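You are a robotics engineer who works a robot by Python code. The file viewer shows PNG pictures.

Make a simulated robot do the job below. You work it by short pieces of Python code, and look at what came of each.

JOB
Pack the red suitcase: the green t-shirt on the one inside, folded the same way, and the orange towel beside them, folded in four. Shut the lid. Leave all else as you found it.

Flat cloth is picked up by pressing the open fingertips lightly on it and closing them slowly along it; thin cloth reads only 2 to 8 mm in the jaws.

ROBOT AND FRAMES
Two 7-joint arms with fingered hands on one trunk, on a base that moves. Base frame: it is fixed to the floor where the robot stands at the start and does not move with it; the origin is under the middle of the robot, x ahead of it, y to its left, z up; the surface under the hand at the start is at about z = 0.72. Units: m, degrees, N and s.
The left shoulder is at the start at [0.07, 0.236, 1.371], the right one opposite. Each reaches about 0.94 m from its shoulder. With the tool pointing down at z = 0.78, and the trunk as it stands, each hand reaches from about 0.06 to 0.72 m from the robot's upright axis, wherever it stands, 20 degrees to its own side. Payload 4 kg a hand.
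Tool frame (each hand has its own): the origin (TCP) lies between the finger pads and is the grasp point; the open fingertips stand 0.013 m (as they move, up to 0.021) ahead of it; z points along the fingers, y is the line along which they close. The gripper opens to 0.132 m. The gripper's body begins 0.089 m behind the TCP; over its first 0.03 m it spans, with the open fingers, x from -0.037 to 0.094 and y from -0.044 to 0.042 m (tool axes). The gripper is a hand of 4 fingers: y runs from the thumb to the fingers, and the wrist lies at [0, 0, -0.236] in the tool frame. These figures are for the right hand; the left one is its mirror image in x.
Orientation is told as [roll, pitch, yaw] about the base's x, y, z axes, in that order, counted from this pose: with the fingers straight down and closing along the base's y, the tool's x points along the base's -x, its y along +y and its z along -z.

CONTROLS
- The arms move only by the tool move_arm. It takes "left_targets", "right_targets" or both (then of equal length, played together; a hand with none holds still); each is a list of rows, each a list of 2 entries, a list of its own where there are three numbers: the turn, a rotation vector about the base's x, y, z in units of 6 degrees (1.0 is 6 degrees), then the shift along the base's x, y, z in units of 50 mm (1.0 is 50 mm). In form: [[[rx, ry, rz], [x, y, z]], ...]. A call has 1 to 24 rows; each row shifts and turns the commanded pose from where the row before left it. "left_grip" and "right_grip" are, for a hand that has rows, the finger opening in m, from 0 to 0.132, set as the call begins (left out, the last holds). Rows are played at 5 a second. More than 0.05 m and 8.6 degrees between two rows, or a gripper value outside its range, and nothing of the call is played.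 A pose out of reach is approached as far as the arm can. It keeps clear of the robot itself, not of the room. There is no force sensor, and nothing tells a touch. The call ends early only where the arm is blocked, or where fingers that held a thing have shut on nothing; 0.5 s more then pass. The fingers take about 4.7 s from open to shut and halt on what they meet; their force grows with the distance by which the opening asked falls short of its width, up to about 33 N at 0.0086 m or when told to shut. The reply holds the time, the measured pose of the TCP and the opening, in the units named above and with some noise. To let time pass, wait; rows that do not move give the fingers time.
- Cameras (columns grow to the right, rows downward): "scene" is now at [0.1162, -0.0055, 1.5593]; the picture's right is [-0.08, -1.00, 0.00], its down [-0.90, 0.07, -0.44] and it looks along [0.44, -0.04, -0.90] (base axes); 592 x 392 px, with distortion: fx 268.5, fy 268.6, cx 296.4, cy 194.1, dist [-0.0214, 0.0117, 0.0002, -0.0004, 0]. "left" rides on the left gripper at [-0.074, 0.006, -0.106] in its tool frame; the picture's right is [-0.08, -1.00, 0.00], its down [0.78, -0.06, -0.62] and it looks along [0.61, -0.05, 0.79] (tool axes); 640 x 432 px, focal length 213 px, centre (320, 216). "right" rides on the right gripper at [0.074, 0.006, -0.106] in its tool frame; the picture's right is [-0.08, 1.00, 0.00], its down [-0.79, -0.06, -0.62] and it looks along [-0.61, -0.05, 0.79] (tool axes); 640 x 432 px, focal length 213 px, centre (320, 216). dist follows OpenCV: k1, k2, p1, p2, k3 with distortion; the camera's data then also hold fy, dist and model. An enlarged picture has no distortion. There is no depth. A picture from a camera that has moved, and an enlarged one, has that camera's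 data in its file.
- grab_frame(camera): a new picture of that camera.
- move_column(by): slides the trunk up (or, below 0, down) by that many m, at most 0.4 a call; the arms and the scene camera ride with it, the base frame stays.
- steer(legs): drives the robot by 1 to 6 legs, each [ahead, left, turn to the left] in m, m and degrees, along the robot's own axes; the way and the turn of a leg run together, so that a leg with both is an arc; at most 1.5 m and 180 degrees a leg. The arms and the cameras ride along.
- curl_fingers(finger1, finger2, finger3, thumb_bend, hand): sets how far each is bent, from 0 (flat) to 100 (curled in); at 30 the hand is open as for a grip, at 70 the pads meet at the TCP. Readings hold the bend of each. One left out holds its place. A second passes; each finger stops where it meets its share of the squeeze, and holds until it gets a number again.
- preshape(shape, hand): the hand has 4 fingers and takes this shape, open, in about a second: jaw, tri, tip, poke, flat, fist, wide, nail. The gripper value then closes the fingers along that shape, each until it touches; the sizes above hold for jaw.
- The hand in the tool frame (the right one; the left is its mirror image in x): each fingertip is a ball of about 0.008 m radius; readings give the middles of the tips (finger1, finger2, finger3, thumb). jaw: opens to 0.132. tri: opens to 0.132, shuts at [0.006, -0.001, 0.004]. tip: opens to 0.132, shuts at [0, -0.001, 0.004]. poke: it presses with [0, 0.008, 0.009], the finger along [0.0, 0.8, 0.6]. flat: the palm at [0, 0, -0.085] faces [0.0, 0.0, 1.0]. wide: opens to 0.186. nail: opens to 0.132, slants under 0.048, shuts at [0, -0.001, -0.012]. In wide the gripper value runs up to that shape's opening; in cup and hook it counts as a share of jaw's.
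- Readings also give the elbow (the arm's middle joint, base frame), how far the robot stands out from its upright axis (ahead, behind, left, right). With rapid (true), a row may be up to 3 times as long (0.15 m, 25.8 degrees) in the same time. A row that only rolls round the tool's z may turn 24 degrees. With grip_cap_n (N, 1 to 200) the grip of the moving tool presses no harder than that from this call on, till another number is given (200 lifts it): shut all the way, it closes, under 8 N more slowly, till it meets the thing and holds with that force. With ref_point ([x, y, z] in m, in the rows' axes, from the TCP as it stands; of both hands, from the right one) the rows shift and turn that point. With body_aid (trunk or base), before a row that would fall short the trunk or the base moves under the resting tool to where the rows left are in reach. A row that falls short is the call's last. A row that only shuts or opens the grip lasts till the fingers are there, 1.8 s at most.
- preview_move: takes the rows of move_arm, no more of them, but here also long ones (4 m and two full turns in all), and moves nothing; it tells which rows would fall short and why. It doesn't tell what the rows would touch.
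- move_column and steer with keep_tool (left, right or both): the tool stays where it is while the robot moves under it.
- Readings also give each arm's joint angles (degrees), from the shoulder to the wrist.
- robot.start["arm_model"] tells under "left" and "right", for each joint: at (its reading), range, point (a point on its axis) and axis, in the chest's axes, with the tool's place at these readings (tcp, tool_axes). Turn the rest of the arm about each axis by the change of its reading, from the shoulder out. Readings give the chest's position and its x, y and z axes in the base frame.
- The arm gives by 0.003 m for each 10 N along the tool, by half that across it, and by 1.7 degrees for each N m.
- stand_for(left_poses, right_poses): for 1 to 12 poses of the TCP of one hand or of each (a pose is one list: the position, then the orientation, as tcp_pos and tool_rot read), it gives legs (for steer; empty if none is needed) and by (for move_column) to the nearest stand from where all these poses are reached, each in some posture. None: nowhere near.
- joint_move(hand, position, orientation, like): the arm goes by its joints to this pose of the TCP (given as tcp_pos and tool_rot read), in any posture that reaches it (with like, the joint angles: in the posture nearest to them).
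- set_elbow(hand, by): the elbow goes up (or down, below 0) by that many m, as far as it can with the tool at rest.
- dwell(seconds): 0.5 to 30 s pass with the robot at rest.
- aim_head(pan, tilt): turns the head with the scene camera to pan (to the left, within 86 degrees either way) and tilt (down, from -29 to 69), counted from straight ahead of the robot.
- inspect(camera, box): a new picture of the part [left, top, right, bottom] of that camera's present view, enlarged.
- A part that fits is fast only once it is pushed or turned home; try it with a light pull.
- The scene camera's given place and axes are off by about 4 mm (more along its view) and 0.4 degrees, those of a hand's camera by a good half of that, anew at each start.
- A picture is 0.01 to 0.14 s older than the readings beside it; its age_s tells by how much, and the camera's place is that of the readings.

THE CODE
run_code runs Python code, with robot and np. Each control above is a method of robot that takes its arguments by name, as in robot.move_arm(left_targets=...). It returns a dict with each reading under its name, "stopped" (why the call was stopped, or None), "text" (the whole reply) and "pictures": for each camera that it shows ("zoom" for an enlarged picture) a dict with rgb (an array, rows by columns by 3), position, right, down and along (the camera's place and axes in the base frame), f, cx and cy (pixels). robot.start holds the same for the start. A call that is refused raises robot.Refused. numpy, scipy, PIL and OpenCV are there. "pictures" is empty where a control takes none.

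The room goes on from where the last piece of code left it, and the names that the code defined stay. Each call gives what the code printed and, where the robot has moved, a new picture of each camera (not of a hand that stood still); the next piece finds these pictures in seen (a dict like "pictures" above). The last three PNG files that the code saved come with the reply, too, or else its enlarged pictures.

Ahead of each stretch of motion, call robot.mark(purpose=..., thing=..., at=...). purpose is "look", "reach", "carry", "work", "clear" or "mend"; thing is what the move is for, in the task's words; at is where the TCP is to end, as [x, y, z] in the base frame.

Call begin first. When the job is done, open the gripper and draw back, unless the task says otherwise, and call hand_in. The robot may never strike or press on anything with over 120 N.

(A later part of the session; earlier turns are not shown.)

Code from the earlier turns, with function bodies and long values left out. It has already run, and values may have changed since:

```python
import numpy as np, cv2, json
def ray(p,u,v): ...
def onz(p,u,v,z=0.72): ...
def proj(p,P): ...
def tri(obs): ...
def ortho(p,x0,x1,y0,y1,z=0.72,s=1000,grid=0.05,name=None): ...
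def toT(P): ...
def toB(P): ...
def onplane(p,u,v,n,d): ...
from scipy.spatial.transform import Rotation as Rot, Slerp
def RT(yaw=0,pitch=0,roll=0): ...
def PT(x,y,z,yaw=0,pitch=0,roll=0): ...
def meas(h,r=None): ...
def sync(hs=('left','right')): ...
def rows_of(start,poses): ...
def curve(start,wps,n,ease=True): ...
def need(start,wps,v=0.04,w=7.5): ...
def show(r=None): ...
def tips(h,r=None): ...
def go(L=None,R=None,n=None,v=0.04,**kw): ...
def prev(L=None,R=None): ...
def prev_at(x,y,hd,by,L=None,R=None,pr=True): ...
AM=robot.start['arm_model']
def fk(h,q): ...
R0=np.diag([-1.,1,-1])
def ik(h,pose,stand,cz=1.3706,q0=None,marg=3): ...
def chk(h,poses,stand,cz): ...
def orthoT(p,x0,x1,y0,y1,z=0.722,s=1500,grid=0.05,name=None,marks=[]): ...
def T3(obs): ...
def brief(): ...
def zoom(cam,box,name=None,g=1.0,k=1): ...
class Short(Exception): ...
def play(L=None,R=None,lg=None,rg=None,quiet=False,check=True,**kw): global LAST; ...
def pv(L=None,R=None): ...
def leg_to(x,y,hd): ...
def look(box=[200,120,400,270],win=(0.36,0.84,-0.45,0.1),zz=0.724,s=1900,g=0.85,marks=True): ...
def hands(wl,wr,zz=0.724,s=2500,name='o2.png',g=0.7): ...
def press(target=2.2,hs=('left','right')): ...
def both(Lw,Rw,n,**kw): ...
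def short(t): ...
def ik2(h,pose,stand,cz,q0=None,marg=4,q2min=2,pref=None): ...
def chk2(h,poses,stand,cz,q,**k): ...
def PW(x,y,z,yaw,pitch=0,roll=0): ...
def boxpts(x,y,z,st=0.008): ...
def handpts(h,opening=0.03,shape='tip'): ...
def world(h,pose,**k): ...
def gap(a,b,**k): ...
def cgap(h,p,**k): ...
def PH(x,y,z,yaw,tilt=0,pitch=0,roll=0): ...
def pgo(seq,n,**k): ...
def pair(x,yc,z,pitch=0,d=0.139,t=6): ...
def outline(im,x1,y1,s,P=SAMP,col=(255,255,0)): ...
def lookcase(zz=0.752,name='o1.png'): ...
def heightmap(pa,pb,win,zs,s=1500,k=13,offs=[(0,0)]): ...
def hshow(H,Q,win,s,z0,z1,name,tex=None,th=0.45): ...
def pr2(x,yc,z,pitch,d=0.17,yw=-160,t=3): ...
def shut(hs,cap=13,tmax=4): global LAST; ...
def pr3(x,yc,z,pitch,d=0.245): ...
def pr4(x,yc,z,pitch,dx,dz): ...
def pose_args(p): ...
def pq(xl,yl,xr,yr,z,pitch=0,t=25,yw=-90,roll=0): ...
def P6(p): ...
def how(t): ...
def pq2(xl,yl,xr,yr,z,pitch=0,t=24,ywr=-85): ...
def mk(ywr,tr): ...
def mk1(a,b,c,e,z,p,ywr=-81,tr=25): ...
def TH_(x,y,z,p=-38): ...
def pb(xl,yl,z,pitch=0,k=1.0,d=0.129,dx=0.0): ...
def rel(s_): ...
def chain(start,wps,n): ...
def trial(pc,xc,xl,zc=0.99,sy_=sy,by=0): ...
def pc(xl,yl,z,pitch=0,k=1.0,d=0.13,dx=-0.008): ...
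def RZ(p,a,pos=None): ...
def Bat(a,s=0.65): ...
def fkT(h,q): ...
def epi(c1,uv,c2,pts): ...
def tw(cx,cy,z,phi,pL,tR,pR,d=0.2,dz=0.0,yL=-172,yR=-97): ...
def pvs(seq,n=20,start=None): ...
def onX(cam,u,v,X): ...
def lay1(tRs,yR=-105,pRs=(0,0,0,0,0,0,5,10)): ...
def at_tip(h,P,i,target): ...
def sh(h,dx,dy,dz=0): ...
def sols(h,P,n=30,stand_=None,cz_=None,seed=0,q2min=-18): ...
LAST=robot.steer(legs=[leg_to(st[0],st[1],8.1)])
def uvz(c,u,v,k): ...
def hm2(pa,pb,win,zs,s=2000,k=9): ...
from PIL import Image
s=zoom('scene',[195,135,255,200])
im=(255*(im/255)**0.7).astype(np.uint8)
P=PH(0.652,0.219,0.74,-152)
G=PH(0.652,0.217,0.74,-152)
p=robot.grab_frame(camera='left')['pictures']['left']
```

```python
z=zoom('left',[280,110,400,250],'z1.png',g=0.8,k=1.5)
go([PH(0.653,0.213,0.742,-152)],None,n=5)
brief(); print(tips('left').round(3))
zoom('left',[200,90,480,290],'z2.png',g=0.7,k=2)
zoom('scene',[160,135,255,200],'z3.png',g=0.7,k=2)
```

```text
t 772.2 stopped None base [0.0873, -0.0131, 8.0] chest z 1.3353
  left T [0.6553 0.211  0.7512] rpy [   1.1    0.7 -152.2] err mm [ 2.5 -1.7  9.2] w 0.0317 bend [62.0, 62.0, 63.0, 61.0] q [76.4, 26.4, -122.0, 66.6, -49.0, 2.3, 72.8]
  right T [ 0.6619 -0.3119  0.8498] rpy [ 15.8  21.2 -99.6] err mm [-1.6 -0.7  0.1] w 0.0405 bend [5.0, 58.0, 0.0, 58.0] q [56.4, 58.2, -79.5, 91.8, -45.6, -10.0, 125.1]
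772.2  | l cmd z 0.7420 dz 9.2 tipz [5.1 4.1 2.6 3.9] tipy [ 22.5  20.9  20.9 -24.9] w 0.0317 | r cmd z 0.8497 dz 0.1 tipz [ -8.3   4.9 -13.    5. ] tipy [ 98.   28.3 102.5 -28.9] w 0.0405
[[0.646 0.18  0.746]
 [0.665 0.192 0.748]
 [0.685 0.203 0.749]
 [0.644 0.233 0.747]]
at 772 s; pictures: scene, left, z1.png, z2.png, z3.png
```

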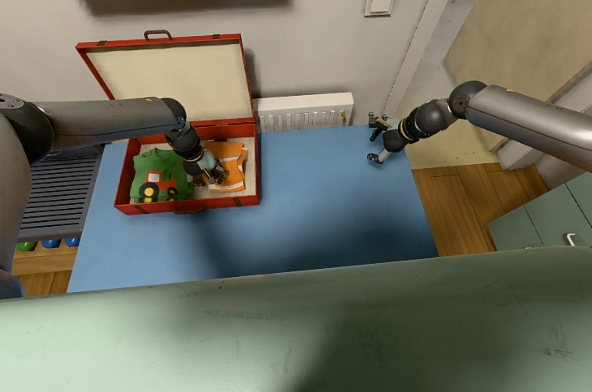

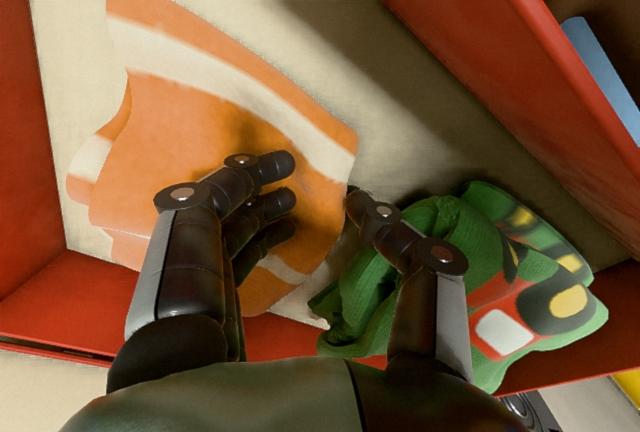

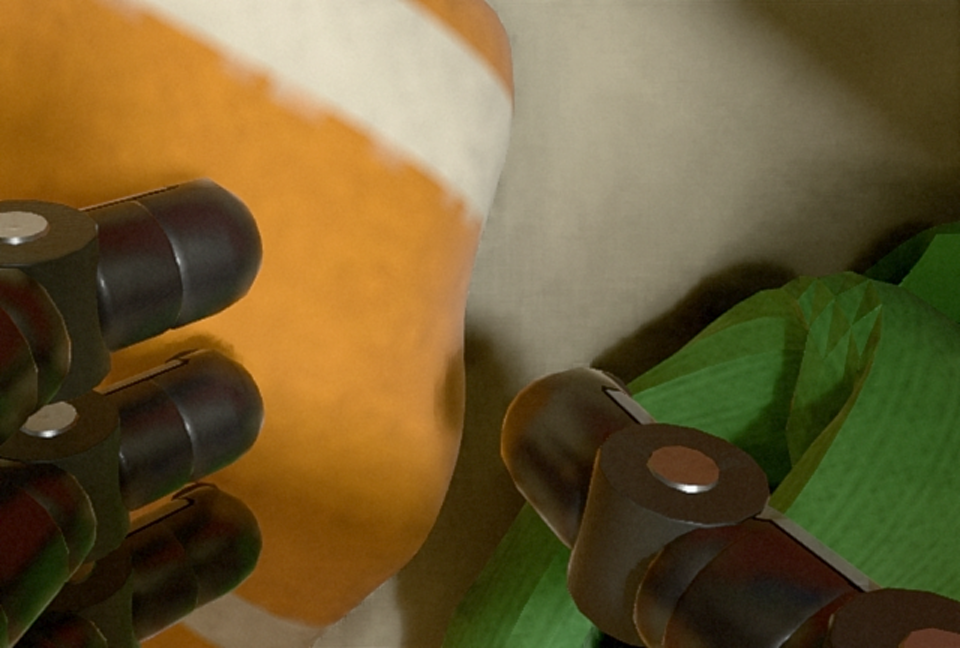

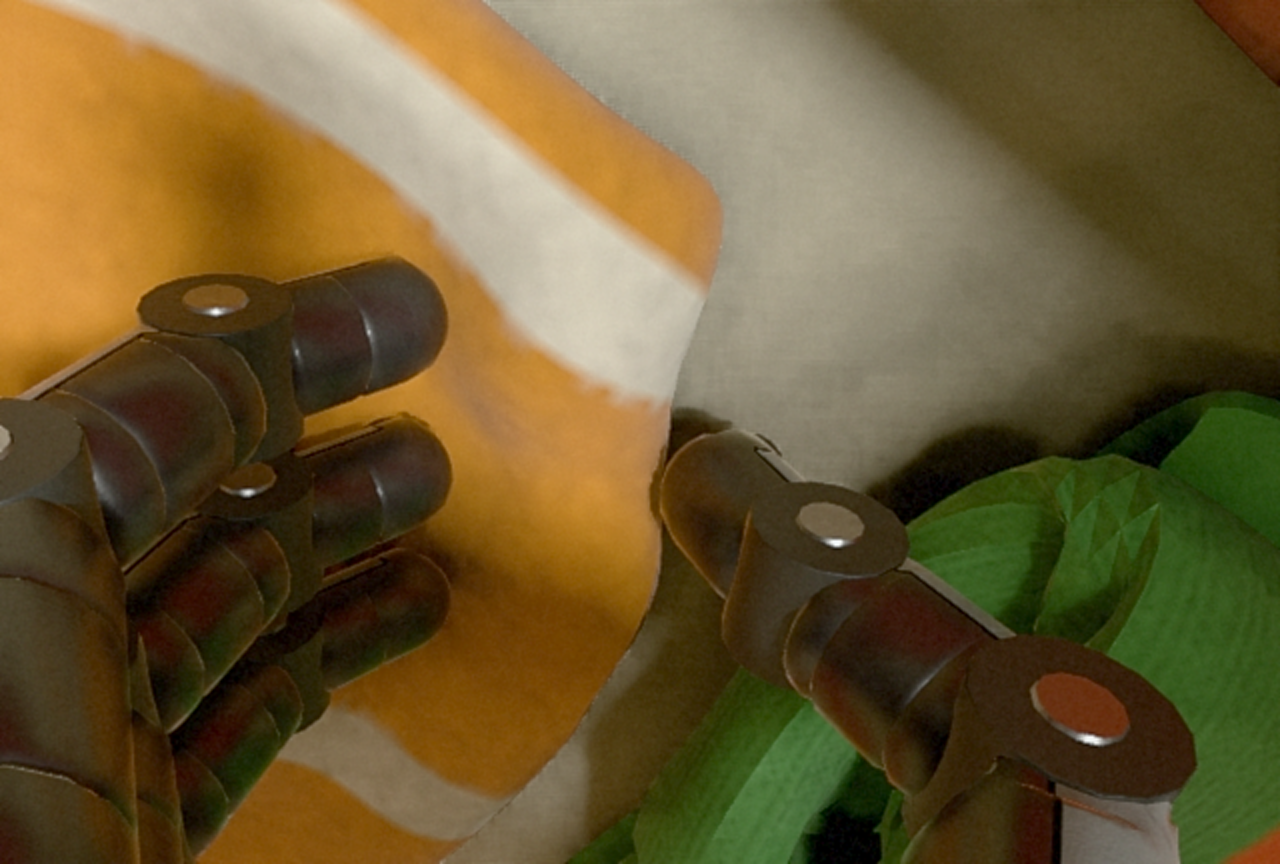

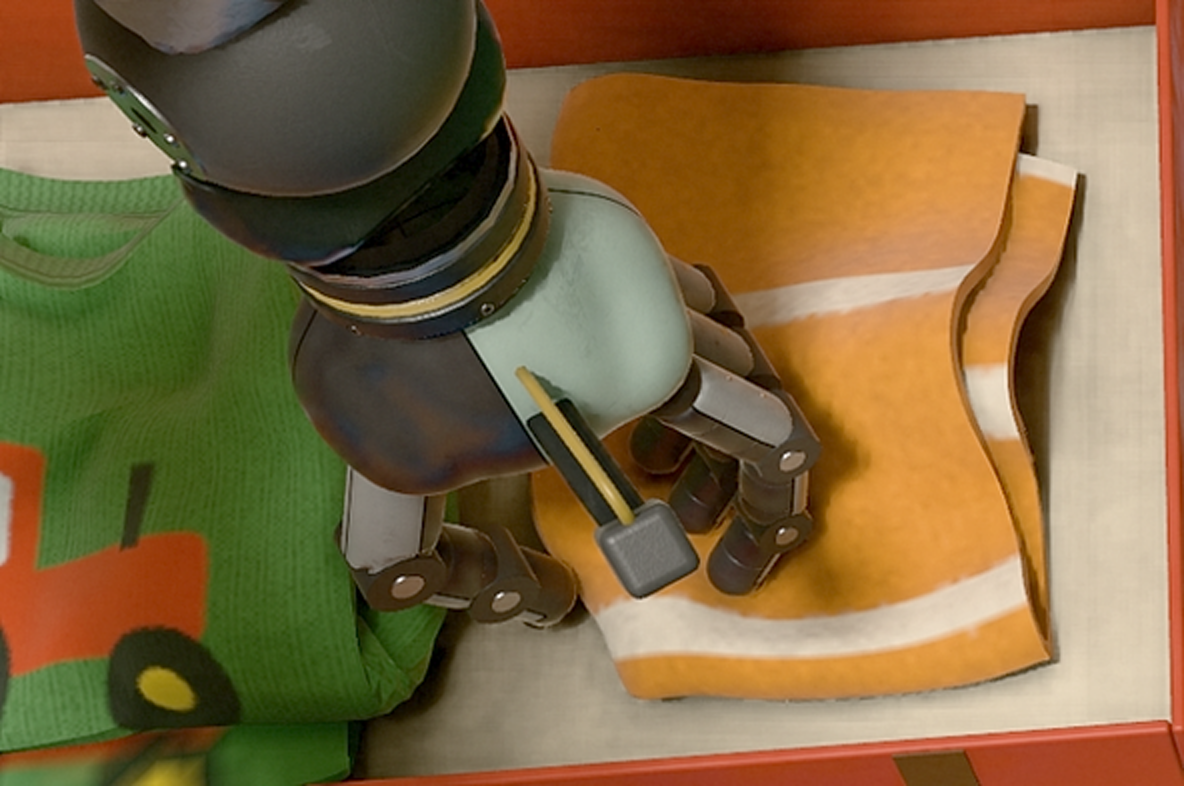

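```python
P=PH(0.654,0.211,0.7455,-152,roll=8)
play([P,P],None,quiet=True); brief(); print(tips('left').round(3))
zoom('left',[200,90,480,290],'z1.png',g=0.7,k=2)
```

```text
773.3  | l cmd z 0.7455 dz 5.6 tipz [6.  6.  5.9 3.9] tipy [ 26.6  26.2  23.7 -24.9] w 0.0313 | r cmd z 0.8497 dz 0.3 tipz [ -8.3   4.9 -13.    5. ] tipy [ 98.   28.3 102.5 -28.9] w 0.0405
[[0.647 0.179 0.749]
 [0.667 0.19  0.749]
 [0.686 0.203 0.749]
 [0.644 0.235 0.744]]
at 773 s; pictures: scene, left, z1.png
```

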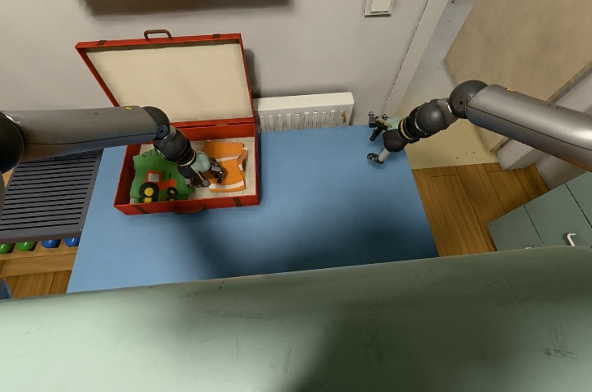

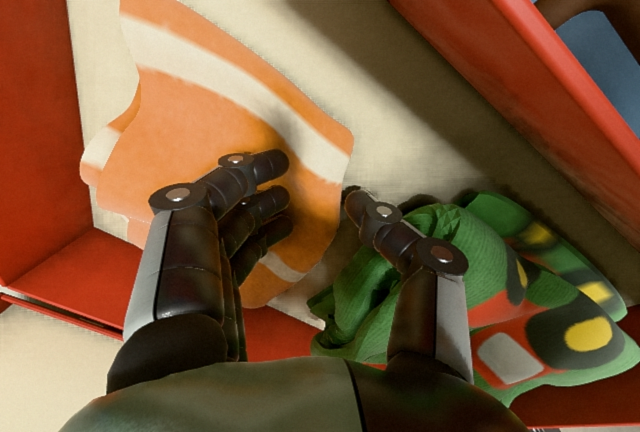

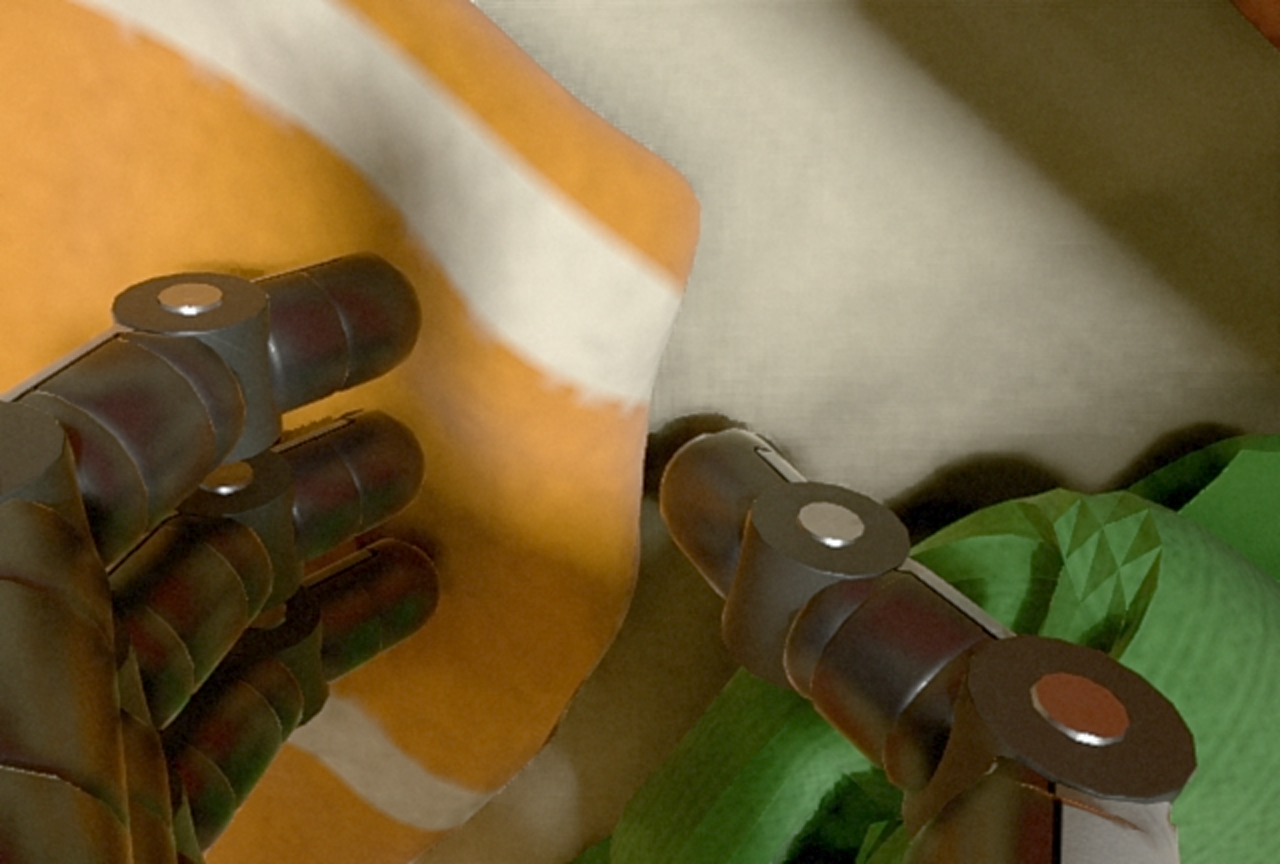

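```python
P=PH(0.654,0.211,0.7465,-152,roll=8)
play([P,P,P],None,lg=0.0,grip_cap_n=16,quiet=True,check=False); brief()
LAST=robot.dwell(seconds=0.5); brief(); print(tips('left').round(3),LAST['left_bend'])
zoom('left',[200,90,480,290],'z1.png',g=0.7,k=2)
zoom('scene',[160,135,255,200],'z3.png',g=0.7,k=2)
```

```text
774.5  | l cmd z 0.7465 dz 5.5 tipz [6.4 6.1 5.1 3.7] tipy [ 13.8  16.   17.9 -15.8] w 0.0131 | r cmd z 0.8497 dz 0.2 tipz [ -8.3   4.9 -13.    5. ] tipy [ 98.   28.3 102.5 -28.9] w 0.0405
775.3  | l cmd z 0.7465 dz 5.7 tipz [6.3 5.8 4.1 2.5] tipy [ 9.1 15.  17.  -8. ] w 0.0076 | r cmd z 0.8497 dz 0.0 tipz [ -8.3   4.9 -13.    5. ] tipy [ 98.   28.3 102.5 -28.9] w 0.0405
[[0.642 0.19  0.747]
 [0.664 0.195 0.749]
 [0.685 0.205 0.751]
 [0.654 0.216 0.749]] [69.0, 65.0, 65.0, 70.0]
at 775 s; pictures: scene, left, z1.png, z3.png
```

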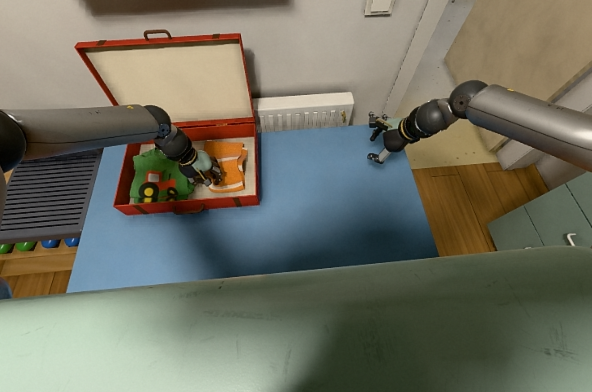

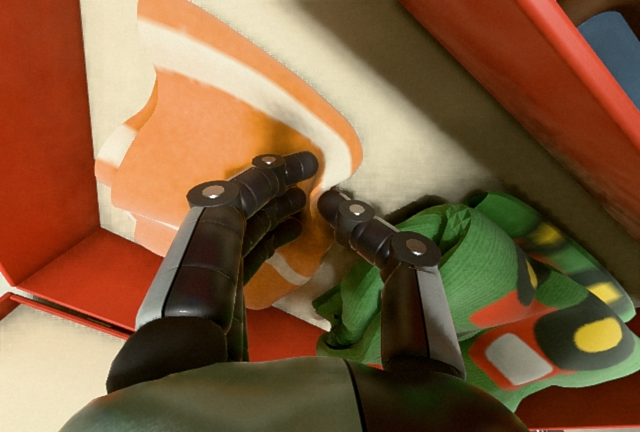

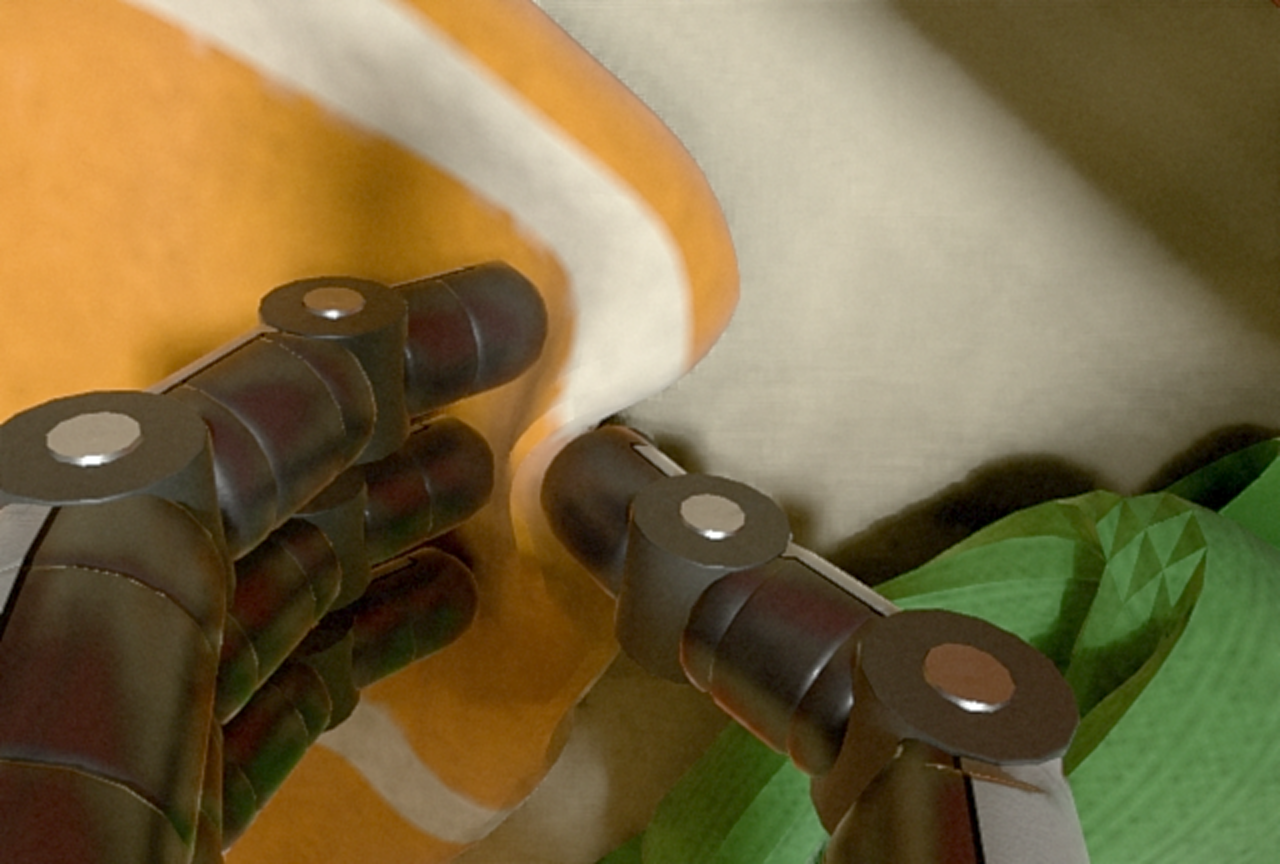

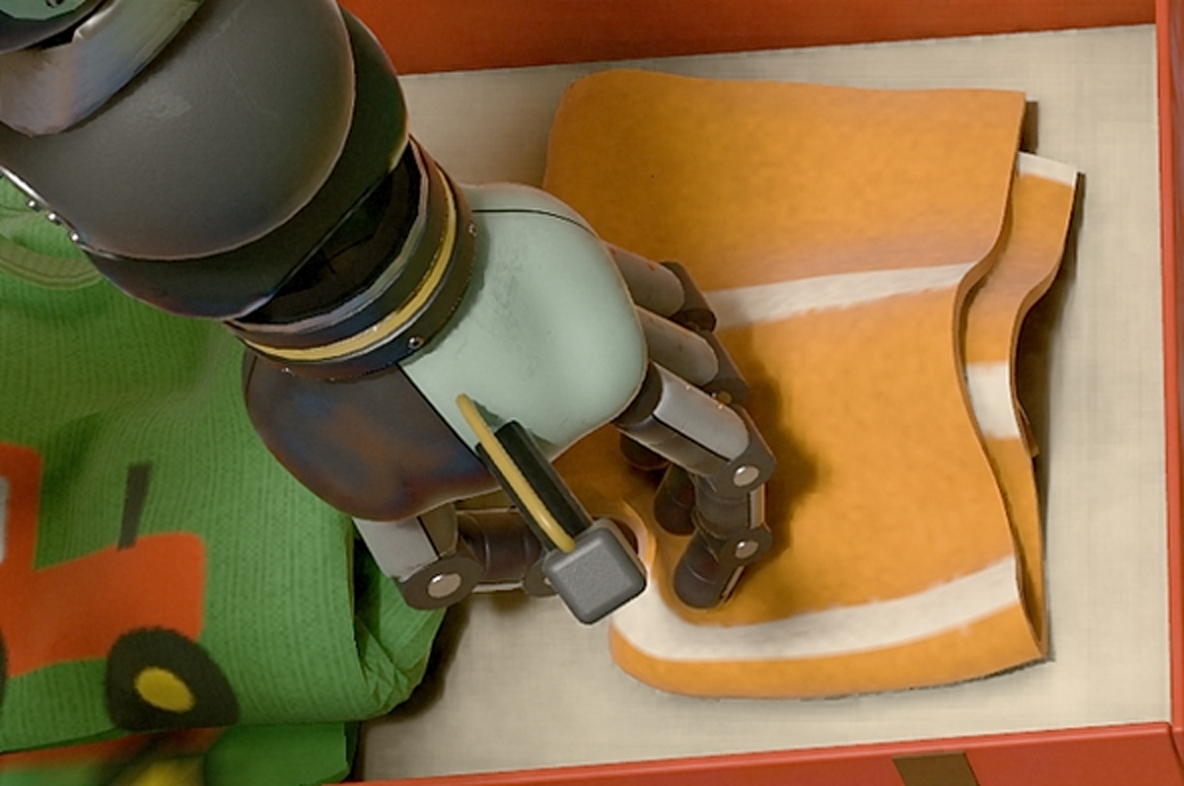

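```python
robot.mark(purpose='mend',thing='orange towel (lift so that the bunched half drops)',at=[float(v) for v in toB([0.66,0.15,0.99])])
go([PH(0.66,0.195,0.79,-152,roll=4),PH(0.675,0.165,0.88,-148),PH(0.67,0.15,0.99,-140)],None,n=13)
brief()
LAST=robot.curl_fingers(finger1=64,finger2=74,finger3=64,thumb_bend=74,hand='left'); brief()
zoom('scene',[150,100,290,220],'z3.png',g=0.7,k=2)
p=robot.grab_frame(camera='left')['pictures']['left']
Image.fromarray((255*(p['rgb']/255)**0.8).astype(np.uint8)).resize((1280,864),Image.LANCZOS).save('l.png')
```

```text
t 778.5 stopped None base [0.0874, -0.0131, 8.0] chest z 1.3341
  left T [0.6705 0.1514 0.9904] rpy [   0.     0.3 -140.1] err mm [0.3 1.5 0.4] w 0.0065 bend [71.0, 66.0, 67.0, 70.0] q [102.4, 27.5, -115.7, 86.5, -70.6, 11.7, 98.8]
  right T [ 0.663  -0.3116  0.8496] rpy [ 15.8  21.1 -99.6] err mm [-0.5 -0.3 -0.1] w 0.0405 bend [5.0, 58.0, 0.0, 58.0] q [56.5, 58.5, -79.4, 92.3, -45.8, -10.1, 125.3]
778.5  | l cmd z 0.9900 dz 0.4 tipz [4.7 4.3 4.3 2.5] tipy [ 5.8 15.2 14.3 -8. ] w 0.0065 | r cmd z 0.8497 dz -0.1 tipz [ -8.3   4.9 -13.    5. ] tipy [ 98.   28.3 102.5 -28.9] w 0.0405
779.9  | l cmd z 0.9900 dz 0.2 tipz [5.  5.4 5.2 2.5] tipy [17.5 14.3 18.  -8. ] w 0.0200 | r cmd z 0.8497 dz -0.1 tipz [ -8.3   4.9 -13.    5. ] tipy [ 98.   28.3 102.5 -28.9] w 0.0405
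at 781 s; pictures: scene, left, z3.png, l.png
```

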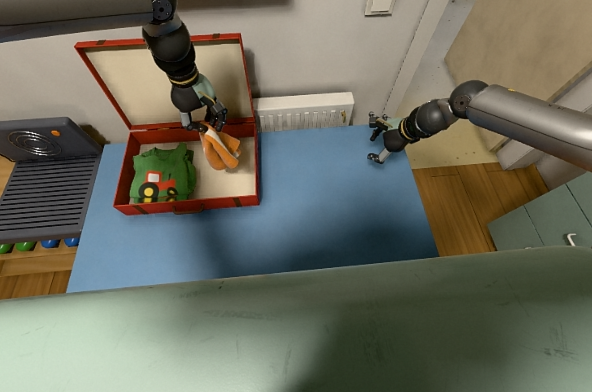

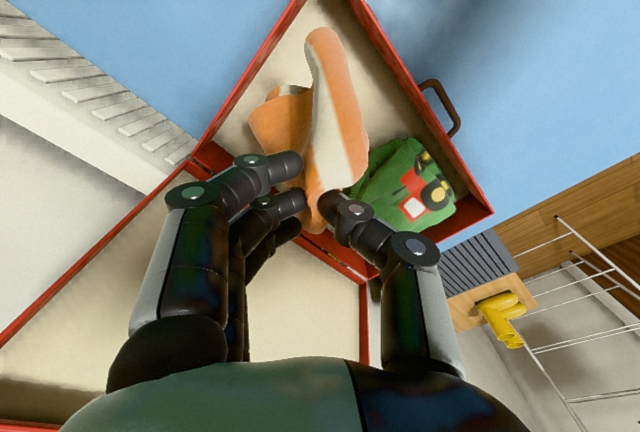

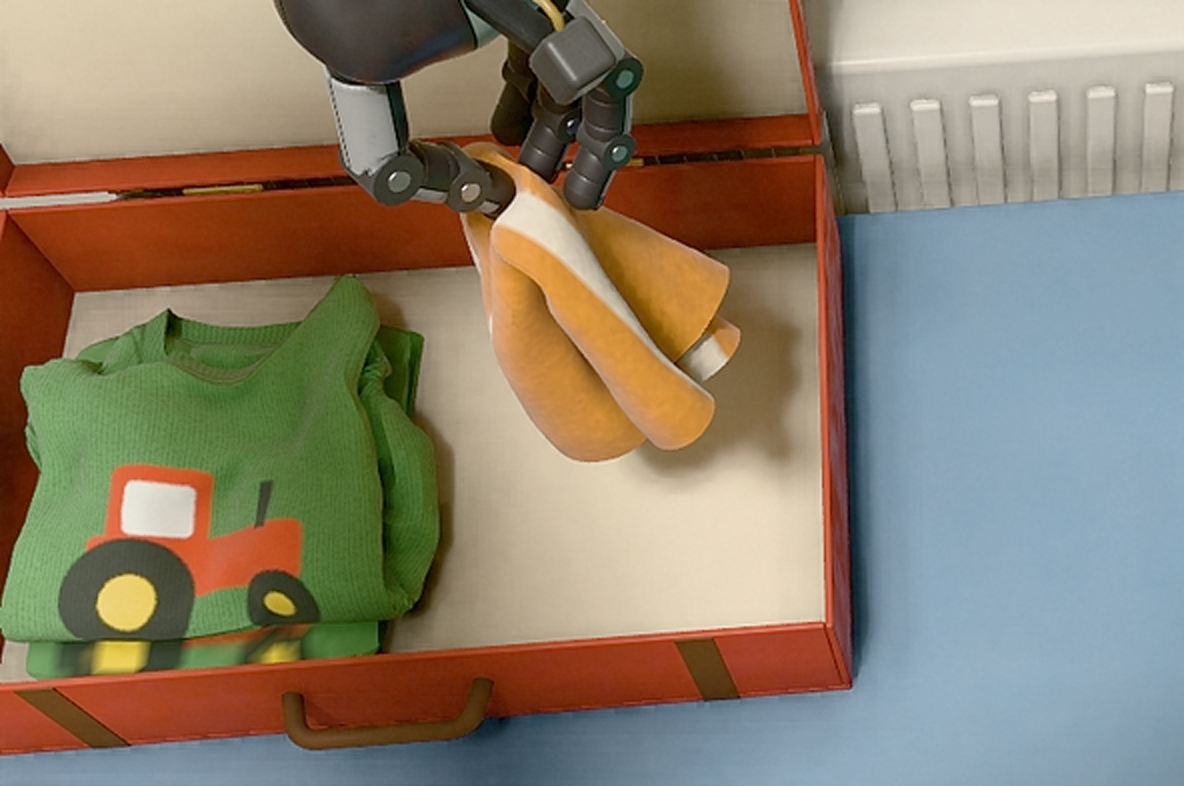

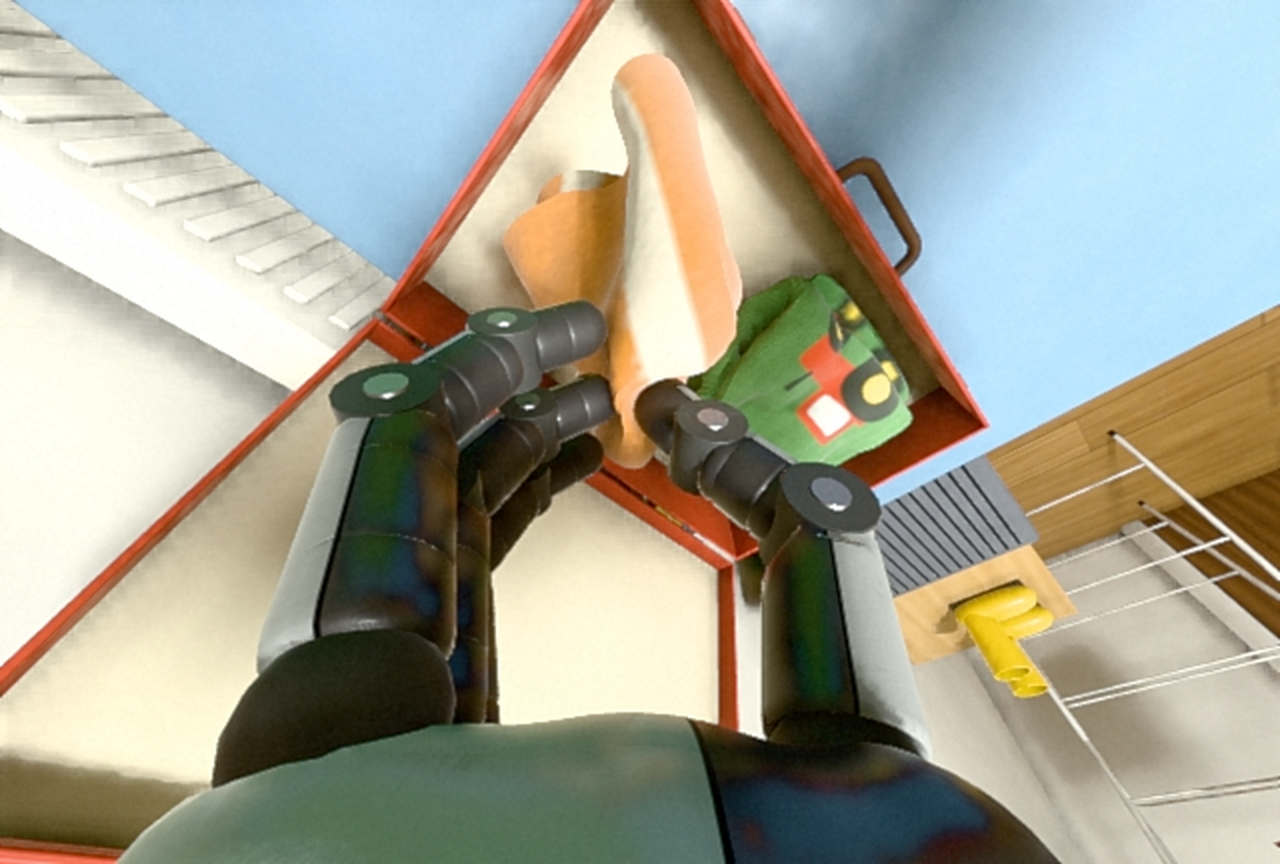

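```python
zs=zoom('scene',[190,115,255,180],'z1.png',g=0.65,k=2)
zl=zoom('left',[230,10,410,250],'z2.png',g=0.8,k=2)
print(zs['rgb'].shape,zl['rgb'].shape)
```

```text
(393, 592, 3) (432, 640, 3)
at 785 s; pictures: z1.png, z2.png
```

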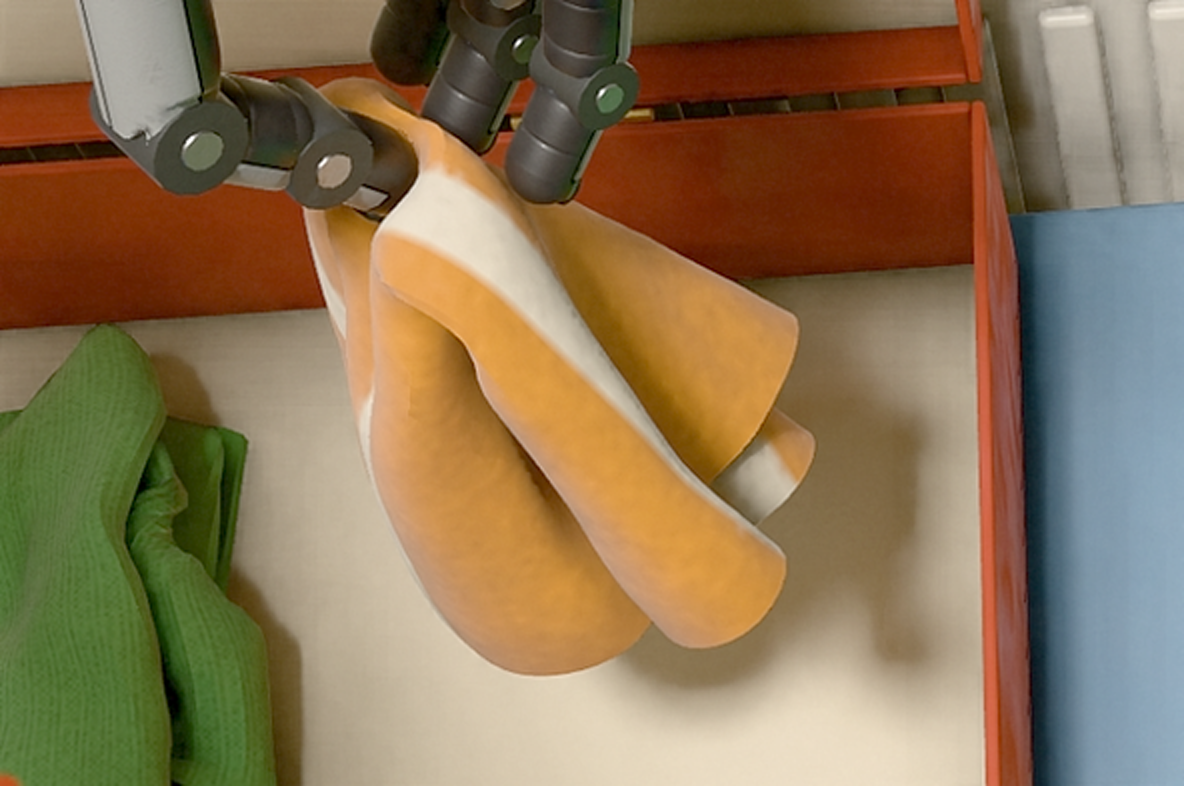

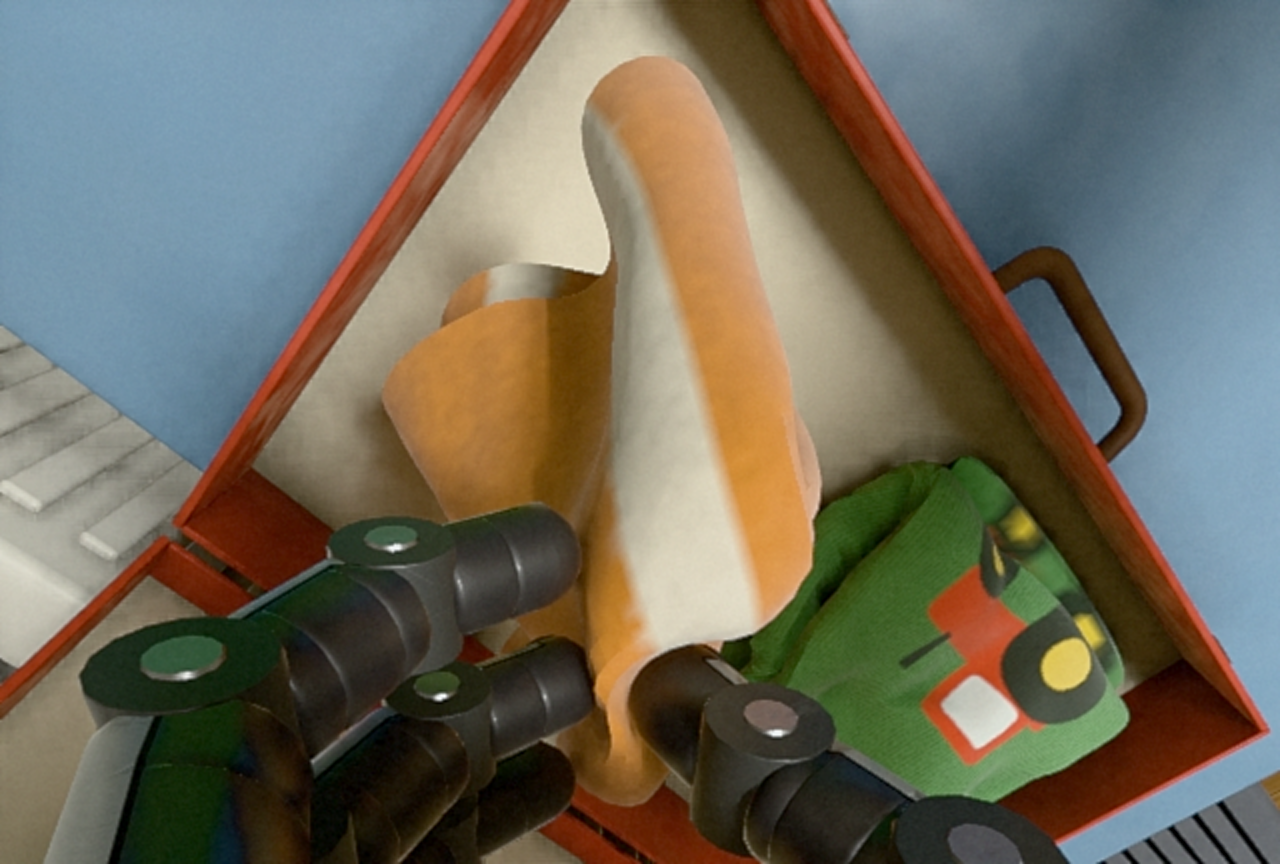

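```python
print('A end outer',T3([(zs,725/2,625/2),(zl,650/2,60/2)]))
print('A stripe end',T3([(zs,775/2,545/2),(zl,590/2,108/2)]))
print('C corner',T3([(zs,378/2,240/2),(zl,760/2,625/2)]))
print('arch',T3([(zs,797/2,320/2),(zl,386/2,395/2)]))
print(tips('left').round(3))
for zz in (0.84,0.86,0.88,0.9):
    print(zz,toT(onz(zs,560/2,668/2,zz)).round(3), toT(onz(zl,815/2,470/2,zz)).round(3))
```

```text
A end outer (array([0.6065, 0.0992, 0.893 ]), array([0.0077, 0.0077]))
A stripe end (array([0.6217, 0.0914, 0.8988]), array([0.0028, 0.0028]))
C corner (array([0.6528, 0.1624, 0.9753]), array([0.0003, 0.0003]))
arch (array([0.7039, 0.0913, 0.8757]), array([0.0034, 0.0034]))
[[0.665 0.124 0.985]
 [0.68  0.141 0.985]
 [0.7   0.152 0.985]
 [0.666 0.158 0.988]]
0.84 [0.629 0.158 0.84 ] [0.64  0.201 0.84 ]
0.86 [0.616 0.153 0.86 ] [0.639 0.193 0.86 ]
0.88 [0.604 0.147 0.88 ] [0.637 0.185 0.88 ]
0.9 [0.591 0.141 0.9  ] [0.635 0.177 0.9  ]
at 785 s; pictures: none, as the robot has not moved
```

```python
st=tuple(LAST['robot x, y, heading']); cz=LAST['chest position'][2]
print(AM['left']['range'],AM['right']['range'])
def hand_off(Ht,yl):
    a=yl+140
    Q=Rot.from_euler('z',a,degrees=True)
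    c=np.array(Ht)+Q.apply([0.648-0.6705,0.145-0.1514,0.915-0.99])
    return c,-170+a
for Ht,yl in (((0.62,0.0,1.04),-100),((0.62,0.0,1.04),-90),((0.64,0.02,1.04),-95),((0.66,0.0,1.02),-100)):
    c,yr=hand_off(Ht,yl)
    Lp=PH(*Ht,yl); Rp=PH(*c,yr,74)
    d=Rp[1].as_matrix()@R0[:,2]
    Rpre=(Rp[0]-0.09*d,Rp[1])
    print(Ht,yl,c.round(3),yr,'gap',round(gap(Lp,Rp,opening=0.07,shape='jaw'),3))
    chk2('left',[Lp],st,cz,LAST['left_joint angles'])
    chk2('right',[Rpre,Rp],st,cz,LAST['right_joint angles'])
    print(pv([PH(0.65,0.08,1.02,-120),Lp,Lp],[PH(0.60,-0.2,0.93,-115,50),Rpre,Rp]))
```

```text
[[-66.0, 170.0], [-23.0, 147.0], [-147.0, 147.0], [2.0, 144.0], [-84.0, 84.0], [-115.0, 115.0], [-172.0, 172.0]] [[-66.0, 170.0], [-23.0, 147.0], [-147.0, 147.0], [2.0, 144.0], [-84.0, 84.0], [-115.0, 115.0], [-172.0, 172.0]]
(0.62, 0.0, 1.04) -100 [ 0.607 -0.019  0.965] -130 gap 0.033
   [0.62 0.   1.04] [ 101.   12. -103.   88.  -79.   12.  156.] 0.0 0.0 elbow [0.41 0.28 0.06]
   [ 0.5513 -0.0856  0.9898] [ 22.  62. -70. 126.  10. -10. 134.] 0.0 0.0 elbow [ 0.15 -0.53 -0.17]
   [ 0.6069 -0.0194  0.965 ] [ 27.  47. -71. 114.   6. -14. 134.] 0.0 0.0 elbow [ 0.2  -0.47 -0.22]
every row is in reach
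(0.62, 0.0, 1.04) -90 [ 0.61  -0.021  0.965] -120 gap 0.033
   [0.62 0.   1.04] [ 101.   12. -103.   88.  -80.   11.  165.] 0.0 0.0 elbow [0.41 0.28 0.06]
   [ 0.5672 -0.0963  0.9898] [ 16.  61. -53. 119.  -9.   3. 136.] 0.0 0.0 elbow [ 0.14 -0.53 -0.18]
   [ 0.6104 -0.0213  0.965 ] [ 24.  46. -58. 109. -12.  -2. 133.] 0.0 0.0 elbow [ 0.19 -0.47 -0.23]
every row is in reach
(0.64, 0.02, 1.04) -95 [ 0.629 -0.     0.965] -125 gap 0.033
   [0.64 0.02 1.04] [ 101.   14. -104.   84.  -80.   12.  156.] 0.0 0.0 elbow [0.41 0.29 0.06]
   [ 0.579  -0.0713  0.9898] [ 21.  58. -61. 120.  -2.  -5. 136.] 0.0 0.0 elbow [ 0.16 -0.51 -0.19]
   [ 0.6286 -0.0004  0.965 ] [ 29.  43. -66. 108.  -3.  -9. 135.] 0.0 0.0 elbow [ 0.21 -0.45 -0.23]
every row is in reach
(0.66, 0.0, 1.02) -100 [ 0.647 -0.019  0.945] -130 gap 0.033
   [0.66 0.   1.02] [  99.    8. -105.   76.  -79.   12.  147.] 0.0 0.0 elbow [0.41 0.26 0.05]
   [ 0.5913 -0.0856  0.9698] [ 27.  58. -72. 118.   8.  -7. 137.] 0.0 0.0 elbow [ 0.17 -0.52 -0.18]
   [ 0.6469 -0.0194  0.945 ] [ 32.  44. -73. 105.   5.  -9. 137.] 0.0 0.0 elbow [ 0.22 -0.45 -0.23]
every row is in reach
at 785 s; pictures: scene
```

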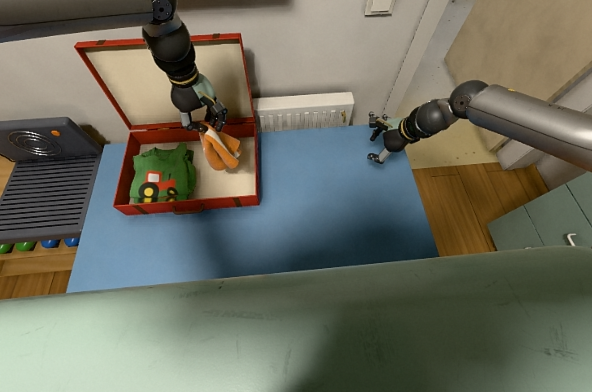

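```python
Ht=(0.65,-0.02,1.04); yl=-100
c,yr=hand_off(Ht,yl)
Lp=PH(*Ht,yl); Rp=PH(*c,yr,76); d=Rp[1].as_matrix()@R0[:,2]; Rpre=(Rp[0]-0.115*d,Rp[1])
robot.mark(purpose='mend',thing='orange towel (hand it over by its rolled end)',at=[float(v) for v in Rp[0]])
LAST=robot.preshape(shape='jaw',hand='right')
seq=[(PH(0.665,0.115,1.035,-130),PH(0.63,-0.27,0.90,-110,40,roll=8)),(PH(0.655,0.04,1.045,-112),PH(0.585,-0.19,0.97,-123,64)),(Lp,Rpre)]
print(pvs(seq))
pgo(seq,16,rg=0.08)
LAST=robot.dwell(seconds=1.0)
zs=zoom('scene',[230,90,340,200],'z1.png',g=0.65,k=2)
pr=robot.grab_frame(camera='right')['pictures']['right']; Image.fromarray((255*(pr['rgb']/255)**0.8).astype(np.uint8)).resize((1280,864),Image.LANCZOS).save('r.png')
zl=zoom('left',[230,10,410,250],'z2.png',g=0.8,k=2)
```

```text
('every row is in reach', np.float64(0.121))
t 789.7 stopped None base [0.0874, -0.0131, 8.0] chest z 1.3332
  left T [ 0.6509 -0.02    1.0396] rpy [   0.    0. -100.] err mm [ 0.9  0.1 -0.4] w 0.02 bend [64.0, 67.0, 64.0, 70.0] q [106.5, 6.0, -112.5, 79.9, -72.3, 19.6, 154.0]
  right T [ 0.5651 -0.1254  0.9934] rpy [  -0.6   76.1 -130.5] err mm [-0.  -0.5  0.6] w 0.0797 bend [46.0, 46.0, 46.0, 46.0] q [25.2, 67.6, -73.0, 123.9, 13.0, -2.5, 137.6]
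at 793 s; pictures: scene, right, left, z1.png, r.png, z2.png
```

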